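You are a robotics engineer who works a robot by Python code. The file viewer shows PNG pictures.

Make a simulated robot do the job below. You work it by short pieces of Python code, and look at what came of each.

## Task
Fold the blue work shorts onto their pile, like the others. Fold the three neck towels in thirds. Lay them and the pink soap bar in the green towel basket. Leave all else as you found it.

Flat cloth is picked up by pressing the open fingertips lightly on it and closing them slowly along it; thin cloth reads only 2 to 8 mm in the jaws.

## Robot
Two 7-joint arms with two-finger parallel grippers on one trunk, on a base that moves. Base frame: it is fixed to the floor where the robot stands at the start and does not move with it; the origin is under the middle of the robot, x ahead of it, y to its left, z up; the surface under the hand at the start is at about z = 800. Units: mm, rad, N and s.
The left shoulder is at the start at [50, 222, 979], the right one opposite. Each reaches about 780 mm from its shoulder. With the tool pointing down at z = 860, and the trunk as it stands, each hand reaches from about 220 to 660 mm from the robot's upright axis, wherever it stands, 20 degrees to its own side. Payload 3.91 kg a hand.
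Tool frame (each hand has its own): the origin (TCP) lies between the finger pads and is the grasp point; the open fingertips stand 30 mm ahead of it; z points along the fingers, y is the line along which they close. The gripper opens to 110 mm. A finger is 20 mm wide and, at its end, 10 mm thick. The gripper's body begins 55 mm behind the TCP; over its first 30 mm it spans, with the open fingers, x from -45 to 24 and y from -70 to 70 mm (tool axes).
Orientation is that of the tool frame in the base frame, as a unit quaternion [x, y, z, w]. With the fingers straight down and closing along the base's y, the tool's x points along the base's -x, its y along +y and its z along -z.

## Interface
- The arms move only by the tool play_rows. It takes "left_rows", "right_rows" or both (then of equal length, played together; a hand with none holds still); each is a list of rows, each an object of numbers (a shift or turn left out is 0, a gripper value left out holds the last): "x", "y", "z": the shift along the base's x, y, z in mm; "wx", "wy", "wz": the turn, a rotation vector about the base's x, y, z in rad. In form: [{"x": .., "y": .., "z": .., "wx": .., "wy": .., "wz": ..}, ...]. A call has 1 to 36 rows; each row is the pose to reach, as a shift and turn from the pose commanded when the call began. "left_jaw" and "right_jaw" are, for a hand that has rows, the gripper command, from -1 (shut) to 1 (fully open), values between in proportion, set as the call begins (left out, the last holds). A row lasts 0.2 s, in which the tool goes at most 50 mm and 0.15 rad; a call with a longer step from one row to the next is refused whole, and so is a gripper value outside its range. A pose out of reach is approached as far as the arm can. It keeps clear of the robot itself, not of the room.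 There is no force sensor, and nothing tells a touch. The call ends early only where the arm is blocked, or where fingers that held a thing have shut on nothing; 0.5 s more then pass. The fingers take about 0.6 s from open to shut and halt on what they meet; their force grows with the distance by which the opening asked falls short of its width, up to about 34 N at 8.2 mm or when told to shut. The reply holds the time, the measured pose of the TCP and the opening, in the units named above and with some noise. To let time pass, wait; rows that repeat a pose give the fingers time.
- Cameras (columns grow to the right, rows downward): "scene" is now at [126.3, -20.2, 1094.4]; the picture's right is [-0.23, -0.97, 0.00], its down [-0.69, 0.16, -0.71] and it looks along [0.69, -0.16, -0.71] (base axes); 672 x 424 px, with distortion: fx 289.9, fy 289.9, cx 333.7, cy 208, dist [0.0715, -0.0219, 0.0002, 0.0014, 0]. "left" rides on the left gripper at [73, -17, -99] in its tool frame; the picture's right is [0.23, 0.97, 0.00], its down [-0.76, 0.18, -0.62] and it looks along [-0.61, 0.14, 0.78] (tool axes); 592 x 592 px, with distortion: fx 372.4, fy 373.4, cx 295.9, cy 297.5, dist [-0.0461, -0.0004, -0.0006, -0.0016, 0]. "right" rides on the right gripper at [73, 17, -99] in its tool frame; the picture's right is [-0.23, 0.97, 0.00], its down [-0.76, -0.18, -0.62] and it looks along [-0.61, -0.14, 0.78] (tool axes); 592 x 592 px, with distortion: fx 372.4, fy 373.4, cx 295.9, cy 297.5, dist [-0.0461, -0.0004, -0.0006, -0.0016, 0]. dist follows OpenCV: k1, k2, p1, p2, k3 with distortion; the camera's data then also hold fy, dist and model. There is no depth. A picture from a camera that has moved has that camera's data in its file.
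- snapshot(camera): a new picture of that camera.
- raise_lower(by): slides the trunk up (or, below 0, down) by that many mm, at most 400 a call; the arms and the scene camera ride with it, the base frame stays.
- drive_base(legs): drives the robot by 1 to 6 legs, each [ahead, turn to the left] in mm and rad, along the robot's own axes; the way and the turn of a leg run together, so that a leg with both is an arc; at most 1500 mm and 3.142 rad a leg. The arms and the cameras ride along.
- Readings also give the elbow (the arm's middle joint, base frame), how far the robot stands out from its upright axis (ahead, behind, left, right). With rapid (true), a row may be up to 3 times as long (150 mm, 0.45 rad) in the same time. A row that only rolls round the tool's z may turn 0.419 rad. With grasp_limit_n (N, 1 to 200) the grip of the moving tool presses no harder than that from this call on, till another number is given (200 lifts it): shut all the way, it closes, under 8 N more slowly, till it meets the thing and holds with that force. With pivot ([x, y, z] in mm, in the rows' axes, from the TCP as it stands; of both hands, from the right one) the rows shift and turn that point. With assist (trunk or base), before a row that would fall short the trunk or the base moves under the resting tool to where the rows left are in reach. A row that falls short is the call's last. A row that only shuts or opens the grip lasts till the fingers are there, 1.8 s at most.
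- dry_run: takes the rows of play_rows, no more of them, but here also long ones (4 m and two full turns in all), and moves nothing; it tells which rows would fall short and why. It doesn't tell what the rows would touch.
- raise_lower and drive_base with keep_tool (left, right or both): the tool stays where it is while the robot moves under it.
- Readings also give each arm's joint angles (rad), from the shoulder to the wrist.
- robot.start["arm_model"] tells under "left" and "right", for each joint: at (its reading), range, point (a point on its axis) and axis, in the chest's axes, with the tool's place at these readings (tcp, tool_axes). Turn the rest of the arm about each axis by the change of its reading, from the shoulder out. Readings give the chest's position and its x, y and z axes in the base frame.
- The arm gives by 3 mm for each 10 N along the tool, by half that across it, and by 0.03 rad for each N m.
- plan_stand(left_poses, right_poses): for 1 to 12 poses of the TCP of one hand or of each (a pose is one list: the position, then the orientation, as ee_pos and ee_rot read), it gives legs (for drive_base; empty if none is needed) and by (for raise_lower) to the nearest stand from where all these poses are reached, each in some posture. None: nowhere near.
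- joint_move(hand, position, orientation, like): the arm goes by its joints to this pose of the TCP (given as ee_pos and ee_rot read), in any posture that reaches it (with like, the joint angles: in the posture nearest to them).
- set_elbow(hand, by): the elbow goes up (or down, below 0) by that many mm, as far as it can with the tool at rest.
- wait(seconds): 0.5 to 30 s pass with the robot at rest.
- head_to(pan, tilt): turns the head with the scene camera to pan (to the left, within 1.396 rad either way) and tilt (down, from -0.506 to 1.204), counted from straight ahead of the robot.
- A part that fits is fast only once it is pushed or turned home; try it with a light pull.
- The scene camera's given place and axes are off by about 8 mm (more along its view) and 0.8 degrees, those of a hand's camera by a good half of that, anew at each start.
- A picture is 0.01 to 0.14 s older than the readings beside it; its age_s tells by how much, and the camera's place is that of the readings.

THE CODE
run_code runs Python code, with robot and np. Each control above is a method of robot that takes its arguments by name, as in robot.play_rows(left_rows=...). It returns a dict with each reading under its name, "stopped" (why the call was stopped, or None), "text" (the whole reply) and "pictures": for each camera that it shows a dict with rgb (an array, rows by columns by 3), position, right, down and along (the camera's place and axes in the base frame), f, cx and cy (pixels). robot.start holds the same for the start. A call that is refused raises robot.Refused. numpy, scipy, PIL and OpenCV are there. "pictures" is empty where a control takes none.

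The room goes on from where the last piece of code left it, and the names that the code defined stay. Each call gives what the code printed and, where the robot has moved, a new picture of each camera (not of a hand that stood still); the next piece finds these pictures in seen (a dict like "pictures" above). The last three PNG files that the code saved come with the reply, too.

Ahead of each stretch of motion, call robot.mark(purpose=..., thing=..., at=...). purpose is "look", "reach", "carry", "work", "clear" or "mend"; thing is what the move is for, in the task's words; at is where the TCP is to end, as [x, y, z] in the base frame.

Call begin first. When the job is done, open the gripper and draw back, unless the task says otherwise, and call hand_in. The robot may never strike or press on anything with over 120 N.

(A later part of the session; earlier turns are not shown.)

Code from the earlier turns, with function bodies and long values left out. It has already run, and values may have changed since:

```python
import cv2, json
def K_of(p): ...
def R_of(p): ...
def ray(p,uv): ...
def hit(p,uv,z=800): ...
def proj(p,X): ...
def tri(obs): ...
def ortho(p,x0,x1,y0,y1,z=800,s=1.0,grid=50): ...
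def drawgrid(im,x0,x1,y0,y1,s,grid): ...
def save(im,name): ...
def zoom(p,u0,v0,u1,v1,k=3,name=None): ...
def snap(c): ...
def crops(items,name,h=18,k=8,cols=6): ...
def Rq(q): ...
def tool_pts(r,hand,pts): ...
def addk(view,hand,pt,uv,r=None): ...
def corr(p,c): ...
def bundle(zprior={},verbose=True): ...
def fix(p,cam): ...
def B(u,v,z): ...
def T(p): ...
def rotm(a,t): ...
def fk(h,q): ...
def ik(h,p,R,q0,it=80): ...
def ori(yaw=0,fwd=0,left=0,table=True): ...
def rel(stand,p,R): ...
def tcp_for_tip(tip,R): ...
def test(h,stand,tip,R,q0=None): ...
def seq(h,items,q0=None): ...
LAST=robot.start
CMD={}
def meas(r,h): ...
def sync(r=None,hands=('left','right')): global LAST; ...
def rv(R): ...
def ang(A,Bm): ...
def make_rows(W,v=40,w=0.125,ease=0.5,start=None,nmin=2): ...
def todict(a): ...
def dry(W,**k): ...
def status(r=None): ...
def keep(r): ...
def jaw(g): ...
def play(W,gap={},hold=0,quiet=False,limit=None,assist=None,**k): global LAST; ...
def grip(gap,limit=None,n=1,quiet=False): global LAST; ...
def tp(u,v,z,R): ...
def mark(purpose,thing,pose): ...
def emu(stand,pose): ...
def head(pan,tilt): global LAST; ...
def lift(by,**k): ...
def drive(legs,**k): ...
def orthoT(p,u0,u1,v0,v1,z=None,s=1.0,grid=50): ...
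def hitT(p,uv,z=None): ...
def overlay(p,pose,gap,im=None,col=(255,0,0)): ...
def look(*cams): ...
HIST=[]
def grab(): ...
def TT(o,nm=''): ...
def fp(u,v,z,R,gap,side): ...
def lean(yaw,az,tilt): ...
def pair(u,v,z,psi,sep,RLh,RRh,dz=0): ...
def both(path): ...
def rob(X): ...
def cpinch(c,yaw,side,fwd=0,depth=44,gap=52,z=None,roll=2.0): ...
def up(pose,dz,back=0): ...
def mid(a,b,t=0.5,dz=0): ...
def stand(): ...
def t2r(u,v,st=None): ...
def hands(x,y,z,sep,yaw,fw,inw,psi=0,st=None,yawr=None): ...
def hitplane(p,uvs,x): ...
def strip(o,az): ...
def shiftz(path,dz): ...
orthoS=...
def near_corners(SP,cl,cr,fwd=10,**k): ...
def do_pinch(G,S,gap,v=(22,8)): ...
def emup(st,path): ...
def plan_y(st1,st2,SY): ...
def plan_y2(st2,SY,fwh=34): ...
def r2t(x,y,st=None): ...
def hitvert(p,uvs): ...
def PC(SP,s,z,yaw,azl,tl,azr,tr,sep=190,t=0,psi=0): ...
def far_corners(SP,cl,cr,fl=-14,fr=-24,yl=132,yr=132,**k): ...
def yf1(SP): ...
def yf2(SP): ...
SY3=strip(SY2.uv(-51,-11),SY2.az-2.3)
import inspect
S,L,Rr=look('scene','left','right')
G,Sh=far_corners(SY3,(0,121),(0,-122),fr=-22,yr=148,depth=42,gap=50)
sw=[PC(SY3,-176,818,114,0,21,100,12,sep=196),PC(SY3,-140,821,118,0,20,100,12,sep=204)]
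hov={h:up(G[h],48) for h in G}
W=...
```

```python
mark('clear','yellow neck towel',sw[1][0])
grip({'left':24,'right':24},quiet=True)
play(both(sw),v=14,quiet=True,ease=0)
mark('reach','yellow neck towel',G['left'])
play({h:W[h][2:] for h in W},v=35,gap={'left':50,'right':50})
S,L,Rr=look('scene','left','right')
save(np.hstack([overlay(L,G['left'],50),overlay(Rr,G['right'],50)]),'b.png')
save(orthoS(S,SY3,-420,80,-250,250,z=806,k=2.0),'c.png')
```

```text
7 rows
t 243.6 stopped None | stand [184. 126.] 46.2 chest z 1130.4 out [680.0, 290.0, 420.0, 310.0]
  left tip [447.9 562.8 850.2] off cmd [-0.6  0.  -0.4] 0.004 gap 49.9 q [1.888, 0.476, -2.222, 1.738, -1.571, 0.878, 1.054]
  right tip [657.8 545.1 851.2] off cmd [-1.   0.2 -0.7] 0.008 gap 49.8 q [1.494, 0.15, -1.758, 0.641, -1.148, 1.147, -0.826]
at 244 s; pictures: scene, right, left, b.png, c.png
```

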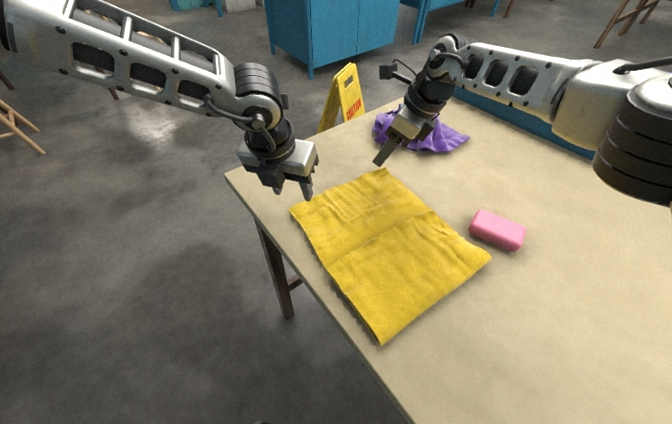

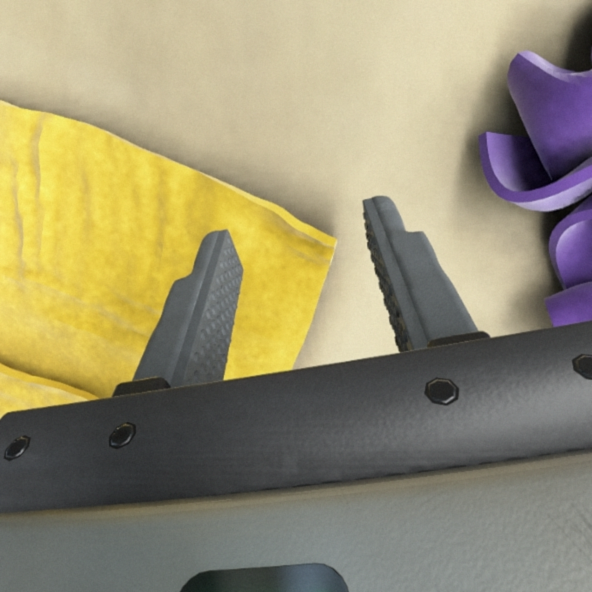

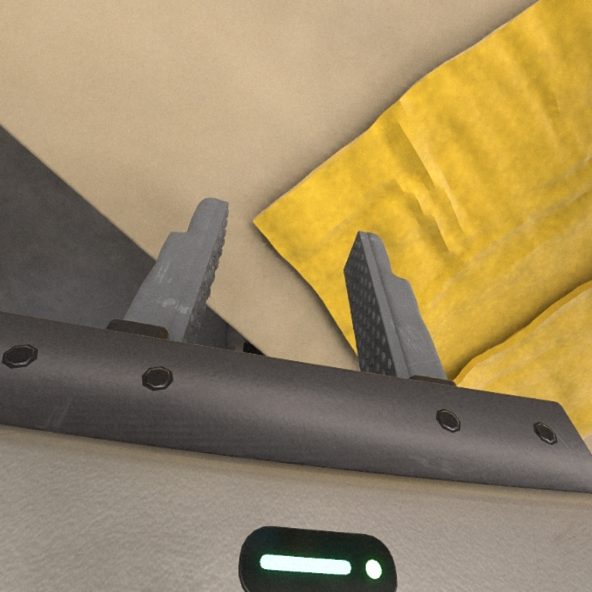

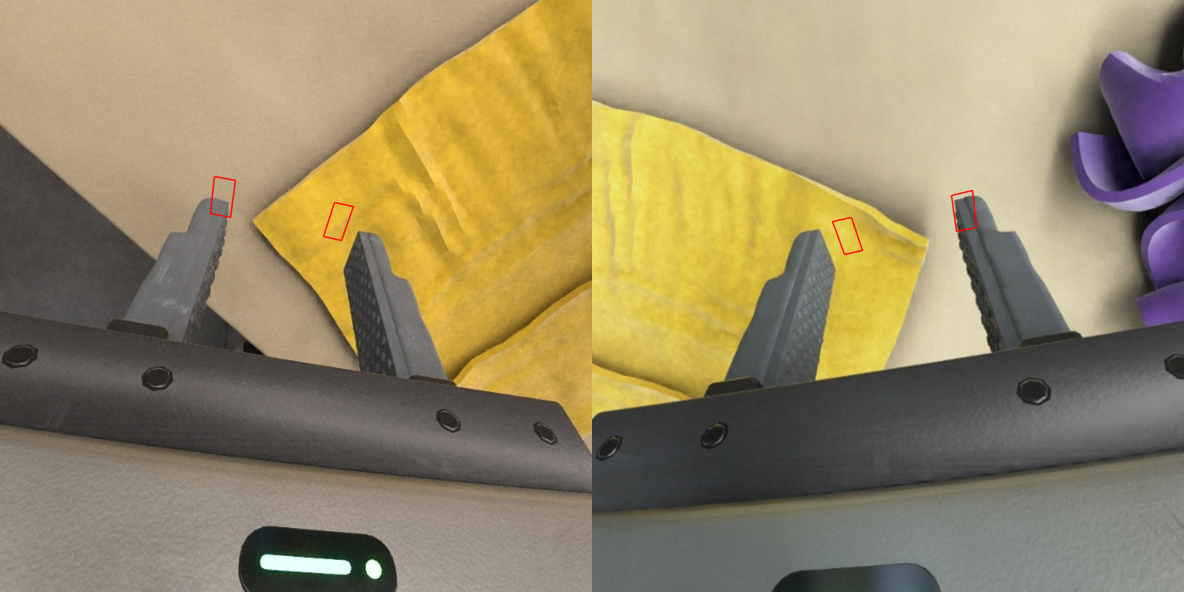

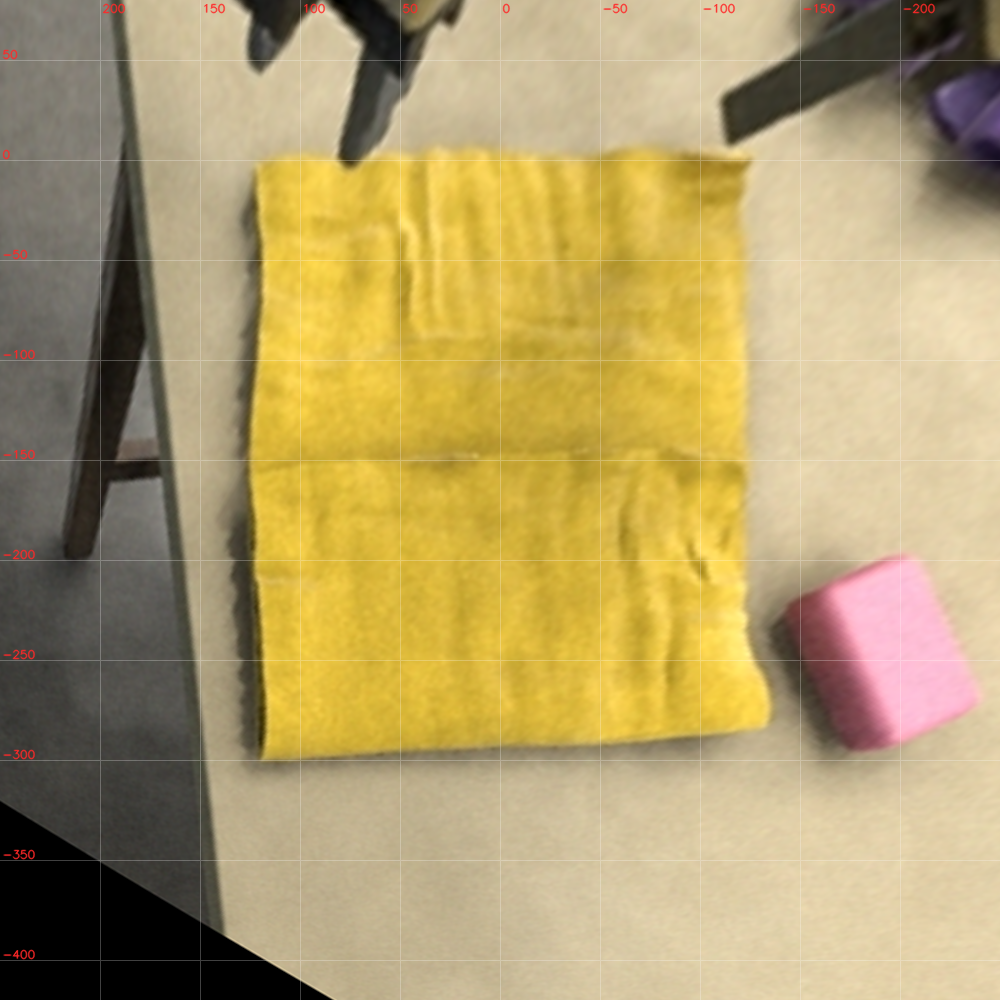

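```python
for z in (800,803,806):
    print(z,SY3.st(hitT(L,(253,219),z)),SY3.st(hitT(Rr,(337,239),z)))
X1=TT([(L,(253,219)),(S,(289.5,209.5))],'L'); X2=TT([(Rr,(337,239)),(S,(386,167.5))],'R')
print(SY3.st(X1),SY3.st(X2))
save(np.hstack([orthoS(L,SY3,-200,60,-20,200,z=802,k=2.5),orthoS(Rr,SY3,-200,60,-200,20,z=802,k=2.5)]),'b.png')
```

```text
800 [ -5.07 121.01] [  -8.   -119.54]
803 [ -4.52 120.54] [  -7.54 -119.41]
806 [ -3.97 120.08] [  -7.09 -119.28]
L [435. 569. 805.] [[0.9, -0.2], [-0.2, 0.0]]
R [673. 541. 811.] [[0.9, 1.7], [-0.4, 0.0]]
[ -4.3 119.8] [  -6.91 -119.77]
at 244 s; pictures: b.png
```

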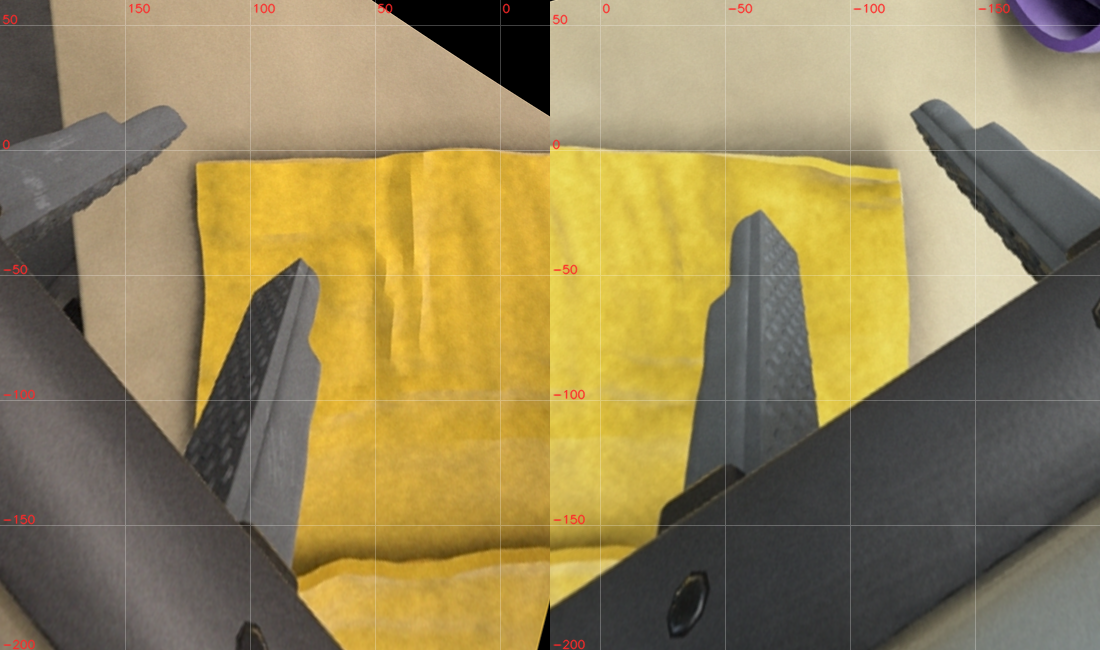

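```python
G,Sh=far_corners(SY3,(-4.5,120),(-7,-119.5),fr=-22,yr=148,depth=42,gap=50)
f2=yf2(SY3); f2[-1]=PC(SY3,-266,821,52,0,14,150,10,sep=194)
f2=[PC(SY3,-72,880,116,15,26,82,24,sep=194),PC(SY3,-152,910,90,0,28,85,16,sep=194),PC(SY3,-215,874,70,0,24,120,10,sep=194),f2[-1]]
print(dry({h:[up(G[h],12),G[h],Sh[h]] for h in G})[1])
W={'left':[G['left'],Sh['left']]+[a for a,b in f2],'right':[G['right'],Sh['right']]+[b for a,b in f2]}
print(dry(W))
mark('reach','yellow neck towel',G['left'])
do_pinch(G,Sh,50)
L,Rr=look('left','right')
for h in G: print(h,SY3.st(T(CMD[h][0]+30*CMD[h][1][:,2])))
```

```text
every row is in reach
(19, 'every row is in reach')
3 rows
t 248.0 stopped None | stand [184. 126.] 46.2 chest z 1131.4 out [660.0, 290.0, 400.0, 340.0]
  left tip [459.7 543.  804.8] off cmd [-0.4 -0.   1.6] 0.008 gap 4.1 q [1.744, 0.41, -2.187, 1.688, -1.712, 0.871, 1.157]
  right tip [638.2 530.6 806.3] off cmd [-0.2  0.5  1.7] 0.005 gap 4.3 q [1.433, 0.223, -1.792, 0.817, -1.199, 1.014, -0.749]
left [-28.09  92.38]
right [-21.88 -86.33]
at 248 s; pictures: scene, right, left
```

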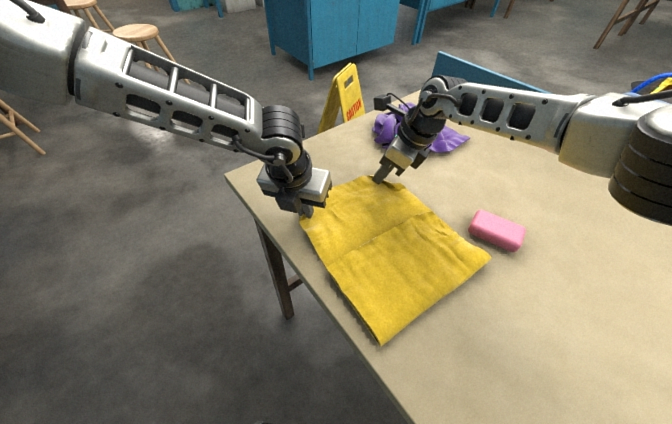

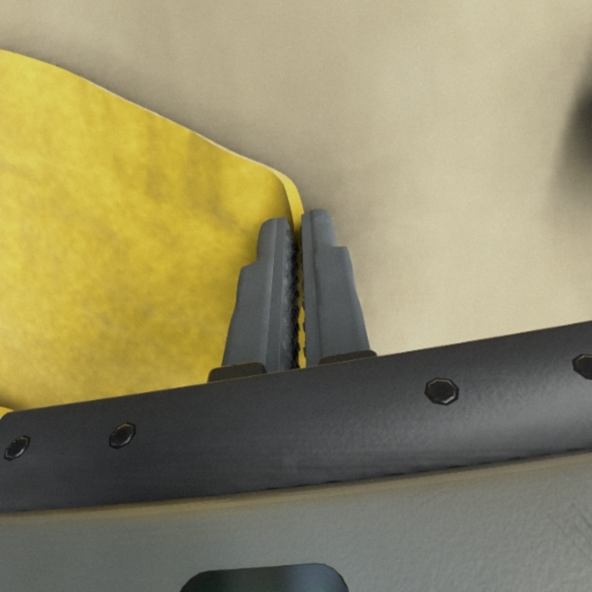

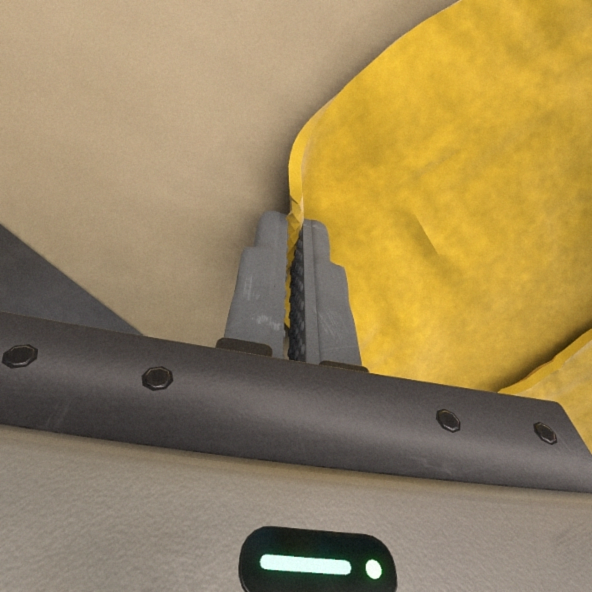

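```python
f2=[PC(SY3,-72,880,120,15,26,82,24,sep=182,t=3),PC(SY3,-152,910,92,0,28,85,16,sep=184,t=3),PC(SY3,-215,874,72,0,24,120,10,sep=185,t=3),PC(SY3,-263,821,54,0,14,150,10,sep=185,t=3)]
n,txt=dry(both(f2),v=30); print(n,txt)
if 'every row' in txt:
    mark('work','yellow neck towel',f2[-1][0])
    play(both(f2),v=30)
    S,L,Rr=look('scene','left','right')
    save(orthoS(S,SY3,-420,80,-250,250,z=812,k=2.0),'c.png')
```

```text
17 every row is in reach
17 rows
t 251.8 stopped None | stand [184. 126.] 46.2 chest z 1130.3 out [470.0, 290.0, 290.0, 510.0]
  left tip [432.7 308.8 821.1] off cmd [ 0.5 -0.7  0.1] 0.008 gap 4.0 q [1.906, -0.03, -2.176, 2.073, -1.859, 0.808, 0.653]
  right tip [614.4 289.2 822.2] off cmd [-1.6 -0.8  1.2] 0.005 gap 3.8 q [1.716, 0.883, -2.07, 1.855, -1.435, 1.065, -1.972]
at 253 s; pictures: scene, right, left, c.png
```

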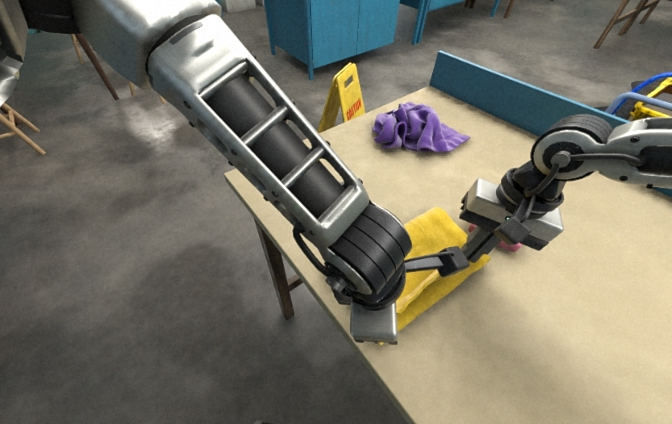

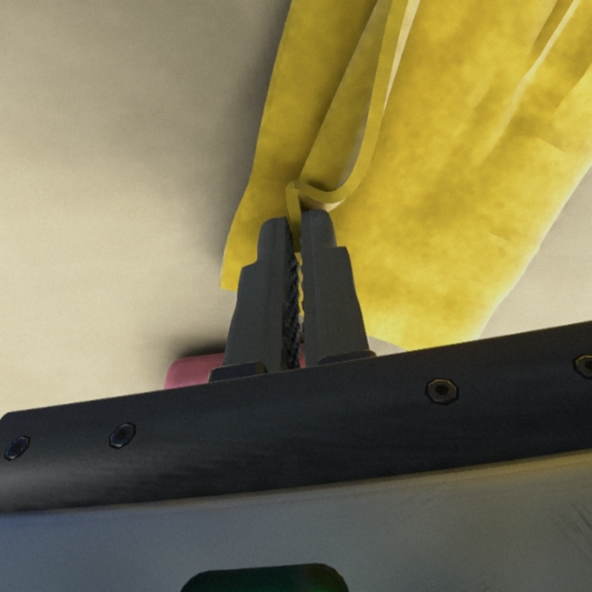

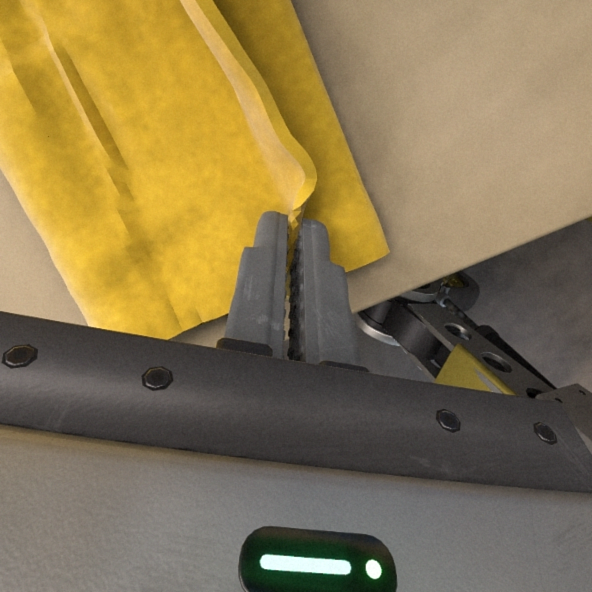

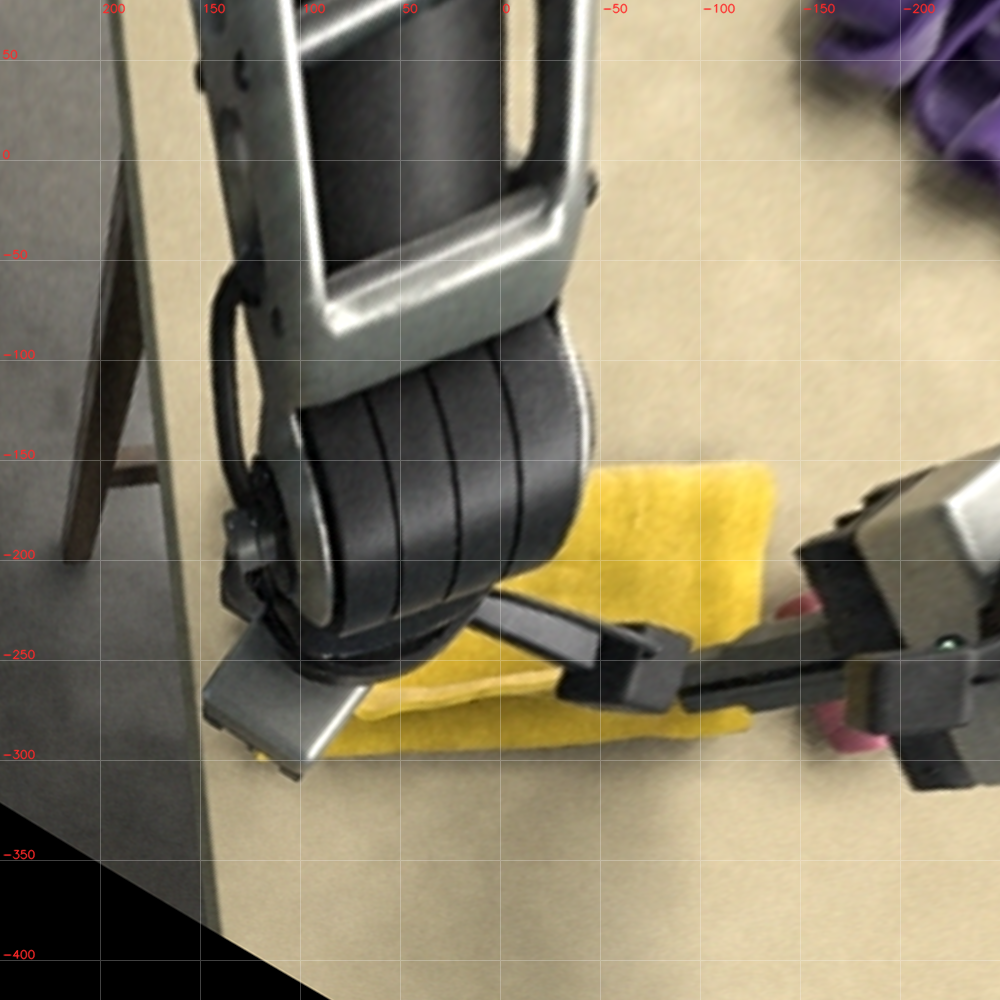

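```python
sw=[PC(SY3,-274,825,54,0,14,150,10,sep=188,t=3),PC(SY3,-312,828,52,0,12,150,8,sep=212,t=3)]
rise=[PC(SY3,-322,850,50,0,12,150,8,sep=226,t=0),PC(SY3,-290,930,30,20,14,100,8,sep=250,t=-20)]
n,txt=dry(both(sw+rise),v=[14,14,25,40]); print(n,txt)
if 'every row' in txt:
    mark('clear','yellow neck towel',rise[-1][0])
    grip({'left':24,'right':24},quiet=True)
    play(both(sw+rise),v=[14,14,25,40])
    S,L,Rr=look('scene','left','right')
    save(orthoS(S,SY3,-420,80,-250,250,z=815,k=2.0),'c.png')
```

```text
10 every row is in reach
10 rows
t 260.2 stopped None | stand [184. 126.] 46.2 chest z 1130.3 out [470.0, 290.0, 290.0, 550.0]
  left tip [419.2 282.9 929.5] off cmd [-0.6 -0.9 -0.5] 0.005 gap 24.0 q [2.133, -0.01, -1.878, 2.15, -1.497, 1.04, 0.155]
  right tip [668.3 257.1 929.7] off cmd [-0.   0.1 -0.3] 0.006 gap 23.9 q [1.958, 1.086, -1.986, 1.937, -1.408, 1.309, -2.473]
at 260 s; pictures: scene, right, left, c.png
```

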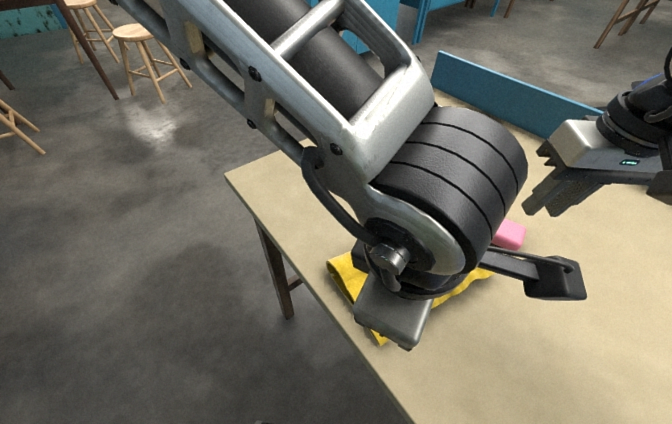

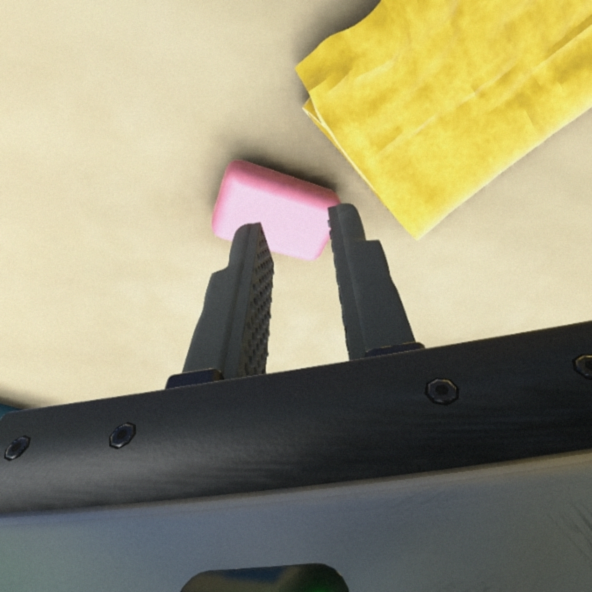

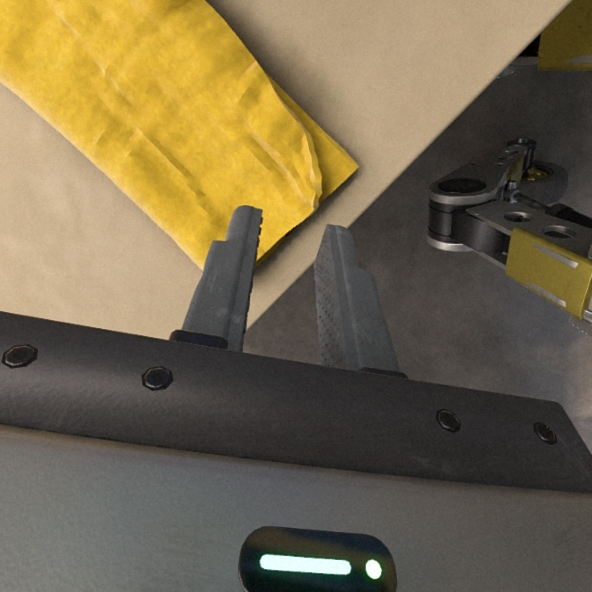

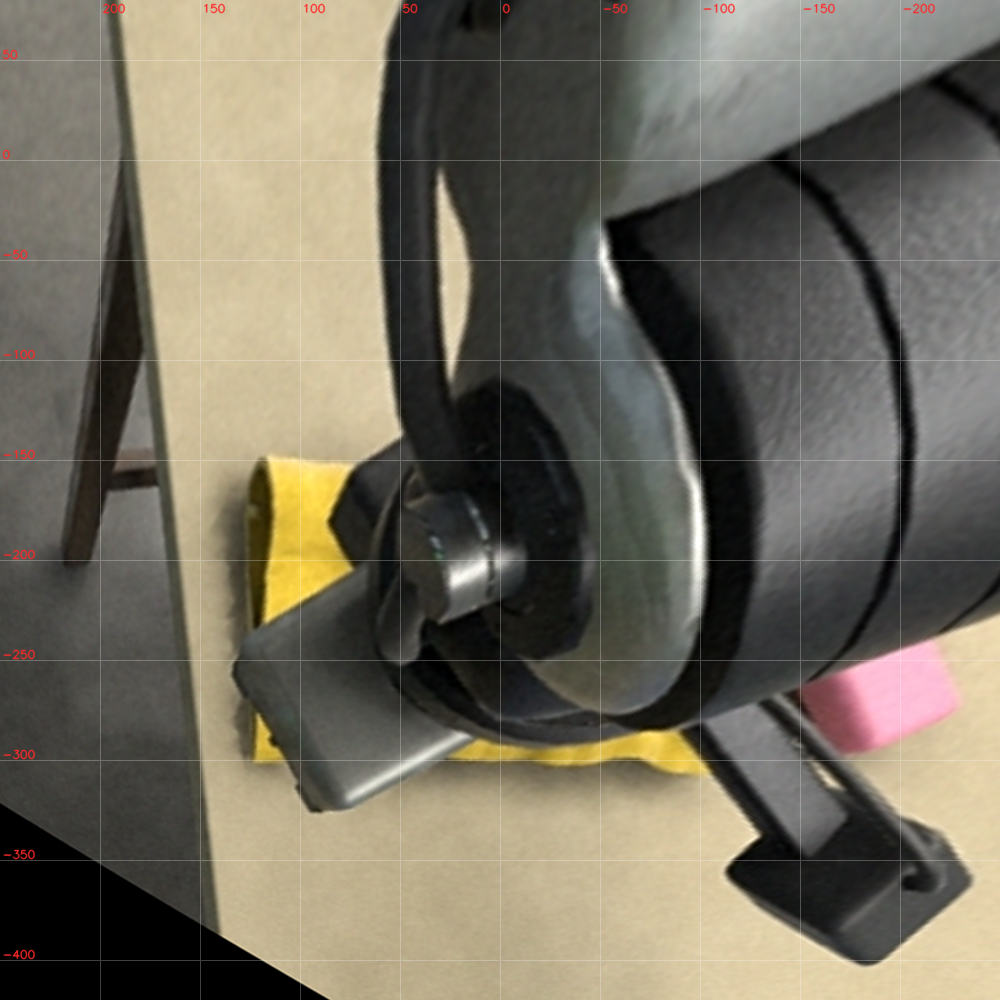

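```python
a=orthoS(L,SY3,-350,-100,-170,170,z=817,k=2.5); b=orthoS(Rr,SY3,-350,-100,-170,170,z=817,k=2.5)
save(np.vstack([a,b]),'a.png')
zoom(L,180,40,400,280,k=4,name='b.png')
zoom(S,320,240,510,360,k=5,name='c.png')
print(len(HIST))
```

```text
25
at 260 s; pictures: a.png, b.png, c.png
```

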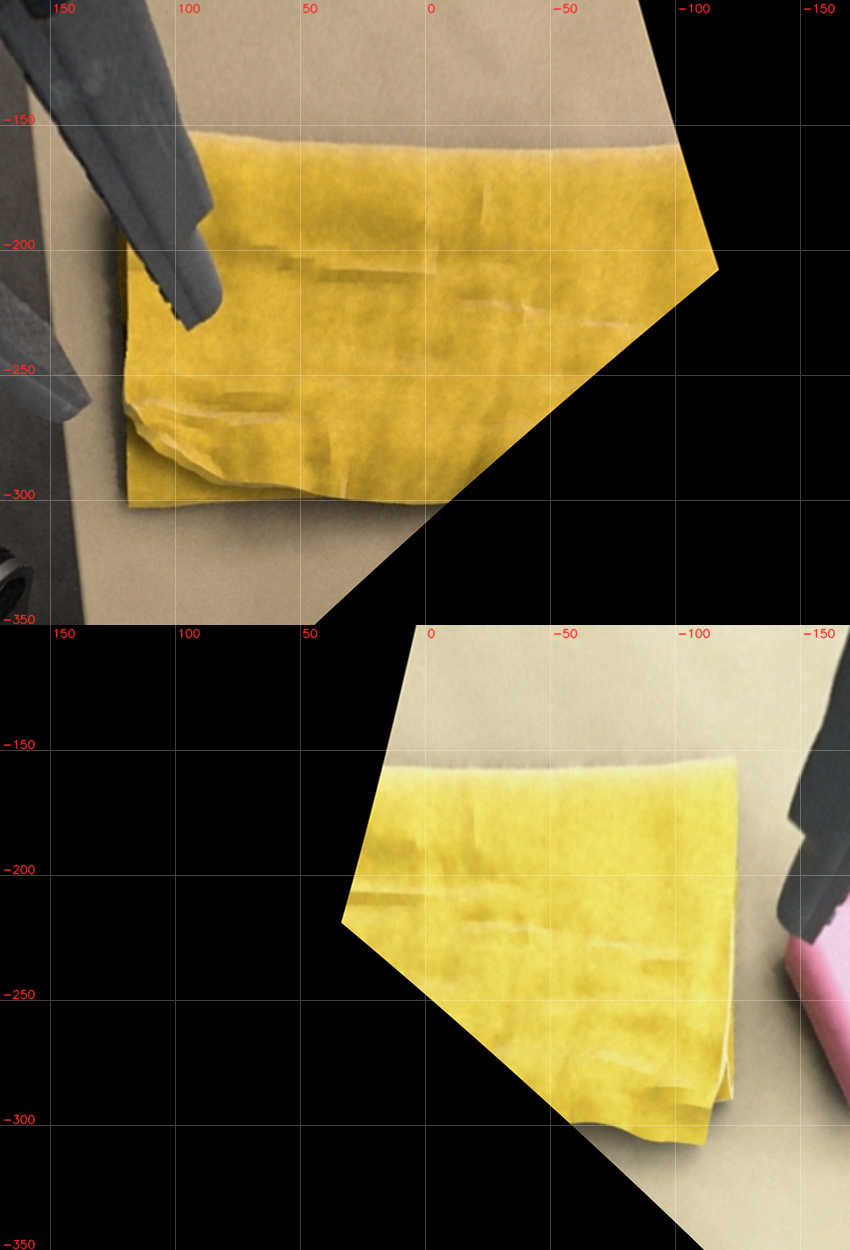

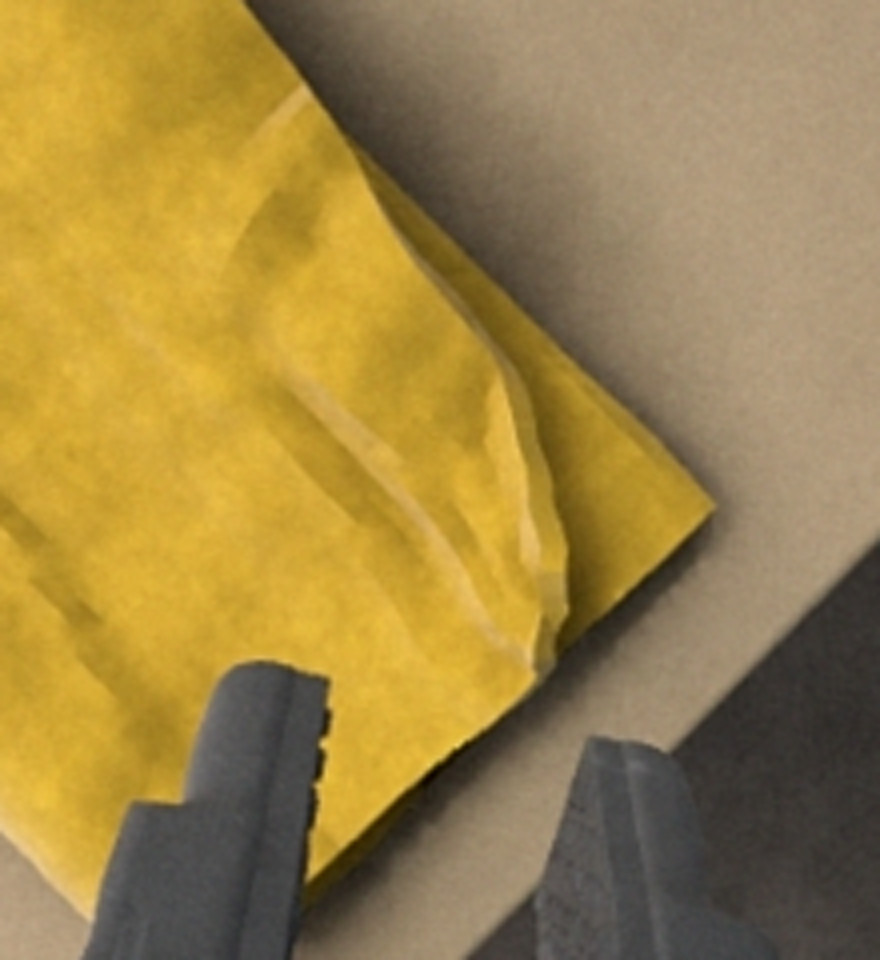

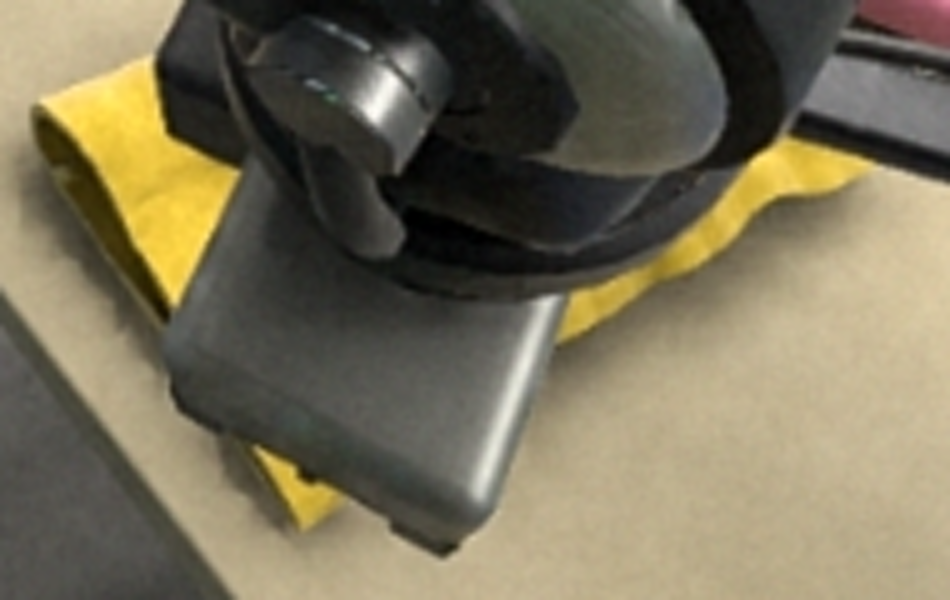

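```python
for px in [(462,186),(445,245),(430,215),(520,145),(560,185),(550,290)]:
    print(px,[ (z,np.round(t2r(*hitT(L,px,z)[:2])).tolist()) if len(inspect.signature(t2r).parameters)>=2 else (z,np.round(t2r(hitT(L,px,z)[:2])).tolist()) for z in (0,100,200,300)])
print({k:v for k,v in LAST.items() if k not in('text','pictures')})
print([ (i,list(h.keys())) for i,h in enumerate(HIST)])
```

```text
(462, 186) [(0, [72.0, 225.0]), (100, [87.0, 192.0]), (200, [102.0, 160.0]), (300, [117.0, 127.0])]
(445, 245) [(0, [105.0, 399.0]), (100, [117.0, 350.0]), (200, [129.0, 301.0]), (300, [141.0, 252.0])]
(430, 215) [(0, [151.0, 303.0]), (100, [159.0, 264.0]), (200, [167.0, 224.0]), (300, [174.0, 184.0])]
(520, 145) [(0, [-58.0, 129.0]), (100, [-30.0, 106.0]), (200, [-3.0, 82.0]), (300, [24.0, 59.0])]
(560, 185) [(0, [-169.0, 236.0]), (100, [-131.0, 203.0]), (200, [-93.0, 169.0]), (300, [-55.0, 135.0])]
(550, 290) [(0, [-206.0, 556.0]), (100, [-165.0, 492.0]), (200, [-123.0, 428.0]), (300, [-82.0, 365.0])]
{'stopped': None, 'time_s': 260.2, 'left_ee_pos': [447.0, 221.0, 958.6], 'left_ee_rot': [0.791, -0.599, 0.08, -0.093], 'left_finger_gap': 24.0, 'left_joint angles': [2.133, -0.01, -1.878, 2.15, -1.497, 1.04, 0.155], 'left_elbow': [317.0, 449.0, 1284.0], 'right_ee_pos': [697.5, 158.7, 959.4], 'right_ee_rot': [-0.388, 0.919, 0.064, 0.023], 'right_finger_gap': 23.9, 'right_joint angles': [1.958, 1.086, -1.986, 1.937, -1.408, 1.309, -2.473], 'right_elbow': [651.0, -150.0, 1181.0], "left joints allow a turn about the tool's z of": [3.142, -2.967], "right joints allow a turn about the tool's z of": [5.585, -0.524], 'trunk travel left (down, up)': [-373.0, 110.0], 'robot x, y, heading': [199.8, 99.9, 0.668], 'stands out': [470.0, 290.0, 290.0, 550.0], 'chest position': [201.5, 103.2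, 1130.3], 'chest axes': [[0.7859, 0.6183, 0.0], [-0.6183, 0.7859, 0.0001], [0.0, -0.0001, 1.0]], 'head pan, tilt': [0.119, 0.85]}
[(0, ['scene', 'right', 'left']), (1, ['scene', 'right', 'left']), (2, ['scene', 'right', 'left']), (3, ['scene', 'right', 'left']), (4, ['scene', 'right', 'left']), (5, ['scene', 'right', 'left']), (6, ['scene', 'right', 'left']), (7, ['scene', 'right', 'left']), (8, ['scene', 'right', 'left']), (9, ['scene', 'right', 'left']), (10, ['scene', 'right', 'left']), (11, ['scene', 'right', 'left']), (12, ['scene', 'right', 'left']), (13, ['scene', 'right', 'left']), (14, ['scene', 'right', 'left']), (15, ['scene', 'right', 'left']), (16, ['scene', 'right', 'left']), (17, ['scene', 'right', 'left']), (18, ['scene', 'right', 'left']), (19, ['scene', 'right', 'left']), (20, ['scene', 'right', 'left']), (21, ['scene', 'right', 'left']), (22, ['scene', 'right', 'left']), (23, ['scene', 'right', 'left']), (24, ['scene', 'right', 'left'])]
at 260 s; pictures: none, as the robot has not moved
```

```python
def sheet(cam,idx,sz,cols):
    ims=[]
    for i in idx:
        im=cv2.resize(HIST[i][cam]['rgb'],sz,interpolation=cv2.INTER_AREA).copy(); cv2.putText(im,str(i),(4,18),0,0.6,(255,0,0),2); ims.append(im)
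    while len(ims)%cols: ims.append(np.zeros_like(ims[0]))
    return np.vstack([np.hstack(ims[i:i+cols]) for i in range(0,len(ims),cols)])
save(sheet('scene',range(25),(300,190),5),'a.png'); save(sheet('left',range(25),(220,220),7),'b.png'); save(sheet('right',range(25),(220,220),7),'c.png')
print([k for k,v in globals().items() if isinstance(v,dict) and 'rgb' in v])
```

```text
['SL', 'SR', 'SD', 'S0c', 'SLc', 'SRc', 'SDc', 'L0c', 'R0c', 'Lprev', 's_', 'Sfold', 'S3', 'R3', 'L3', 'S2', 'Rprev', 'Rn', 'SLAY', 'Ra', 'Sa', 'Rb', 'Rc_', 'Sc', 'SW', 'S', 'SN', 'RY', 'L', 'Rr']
at 260 s; pictures: a.png, b.png, c.png
```

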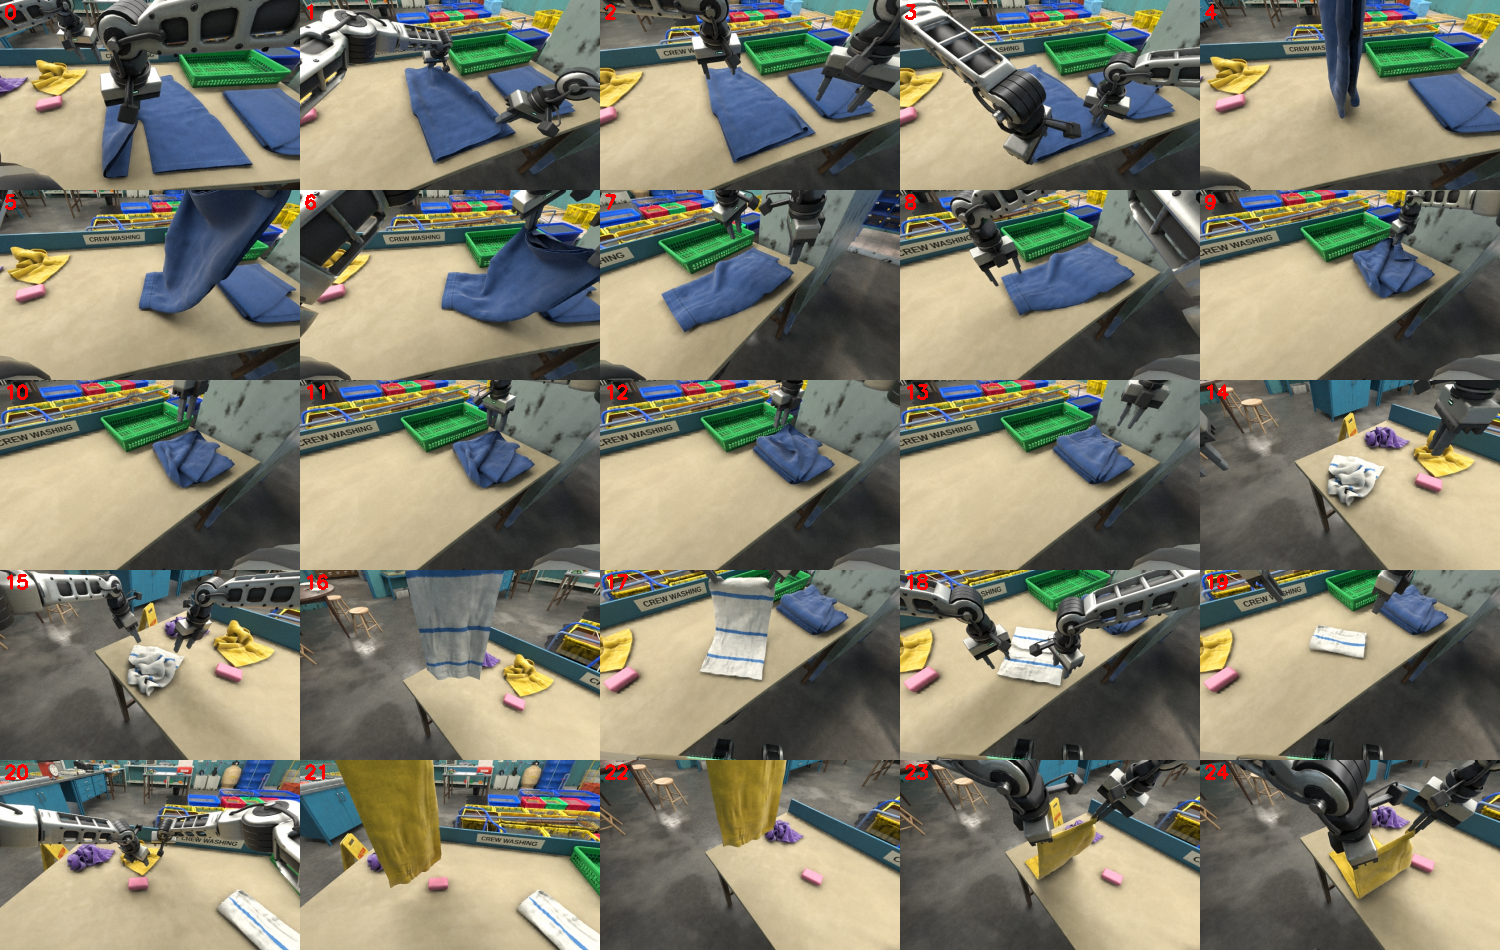

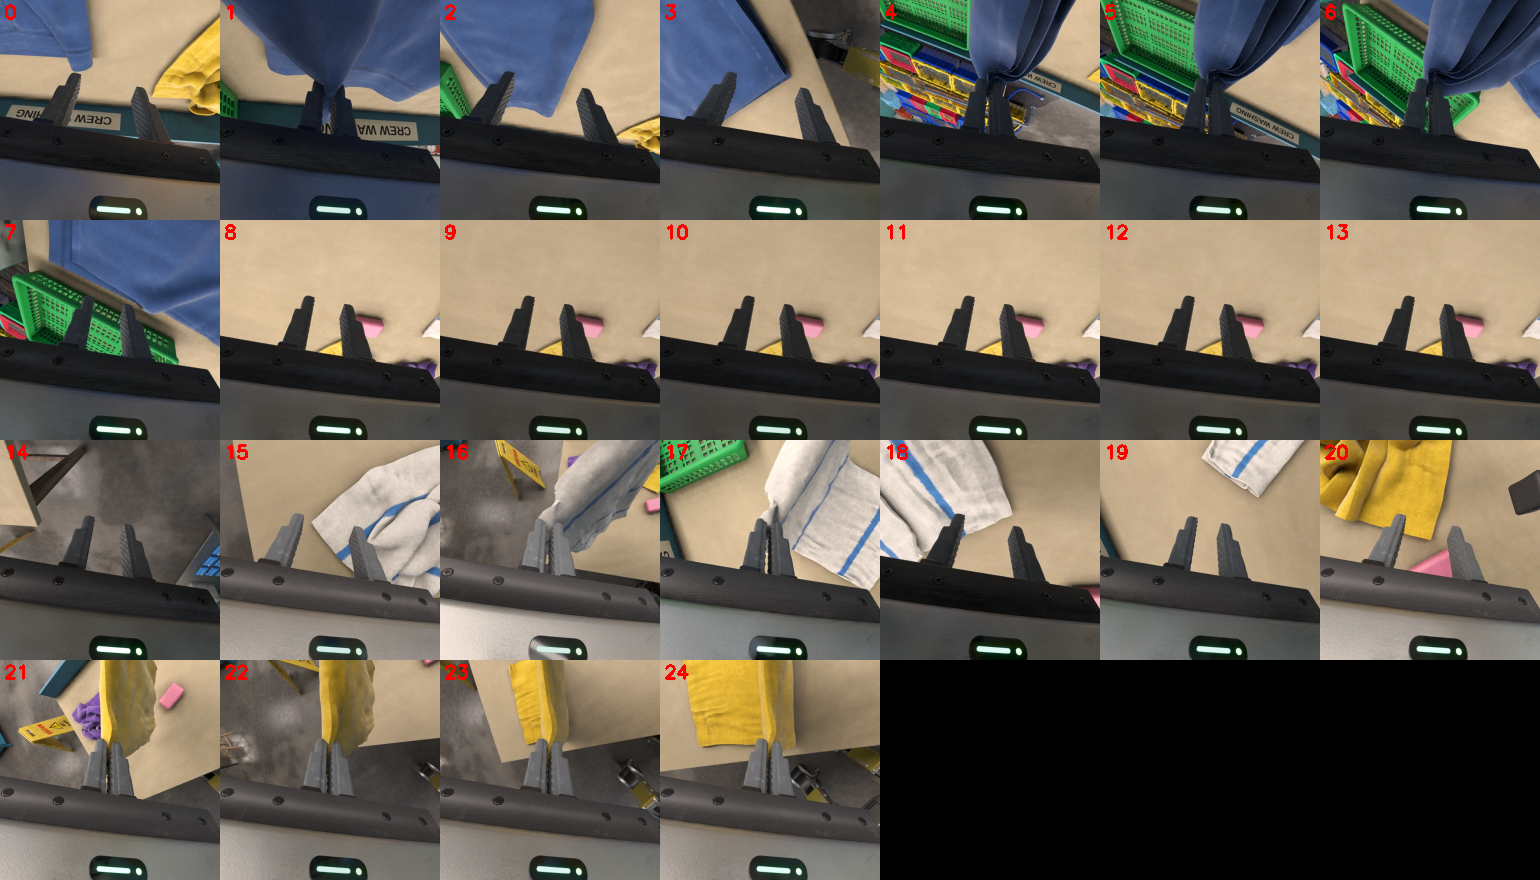

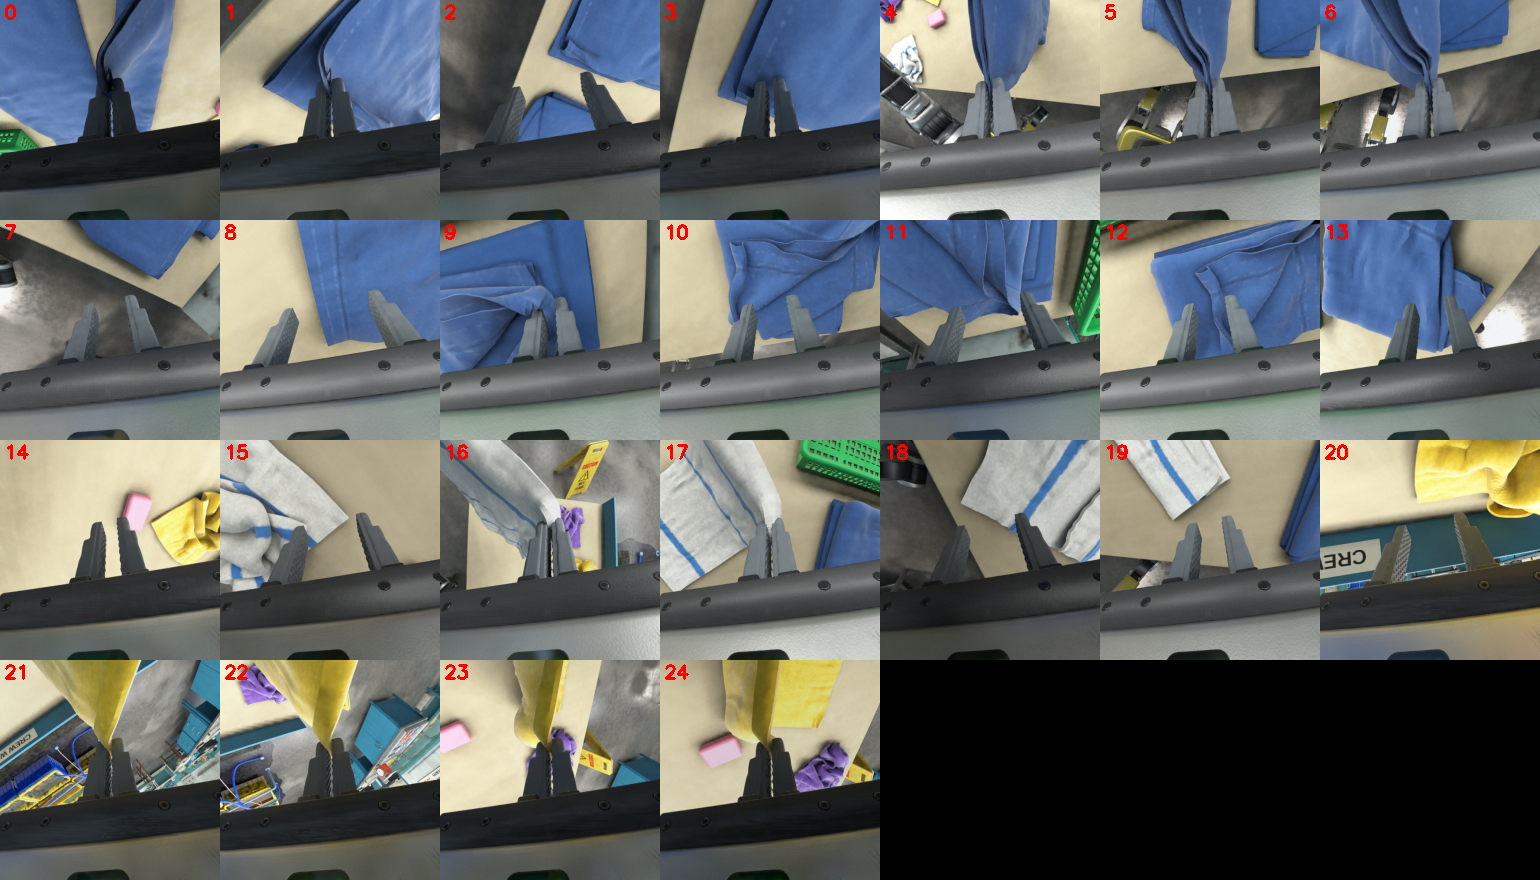

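```python
a=zoom(HIST[23]['left'],392,280,592,480,k=3); b=zoom(HIST[24]['left'],330,260,530,460,k=3); c=zoom(L,392,100,592,300,k=3)
save(np.hstack([a,b,c]),'a.png')
save(np.hstack([HIST[5]['right']['rgb'],HIST[6]['right']['rgb'],HIST[3]['left']['rgb']]),'b.png')
ims=[orthoT(HIST[i][c],680,1000,450,790,z=803,s=1.7) for i,c in [(24,'right'),(22,'right'),(21,'left'),(16,'right')]]
save(np.vstack([np.hstack(ims[:2]),np.hstack(ims[2:])]),'c.png')
```

```text
at 260 s; pictures: a.png, b.png, c.png
```

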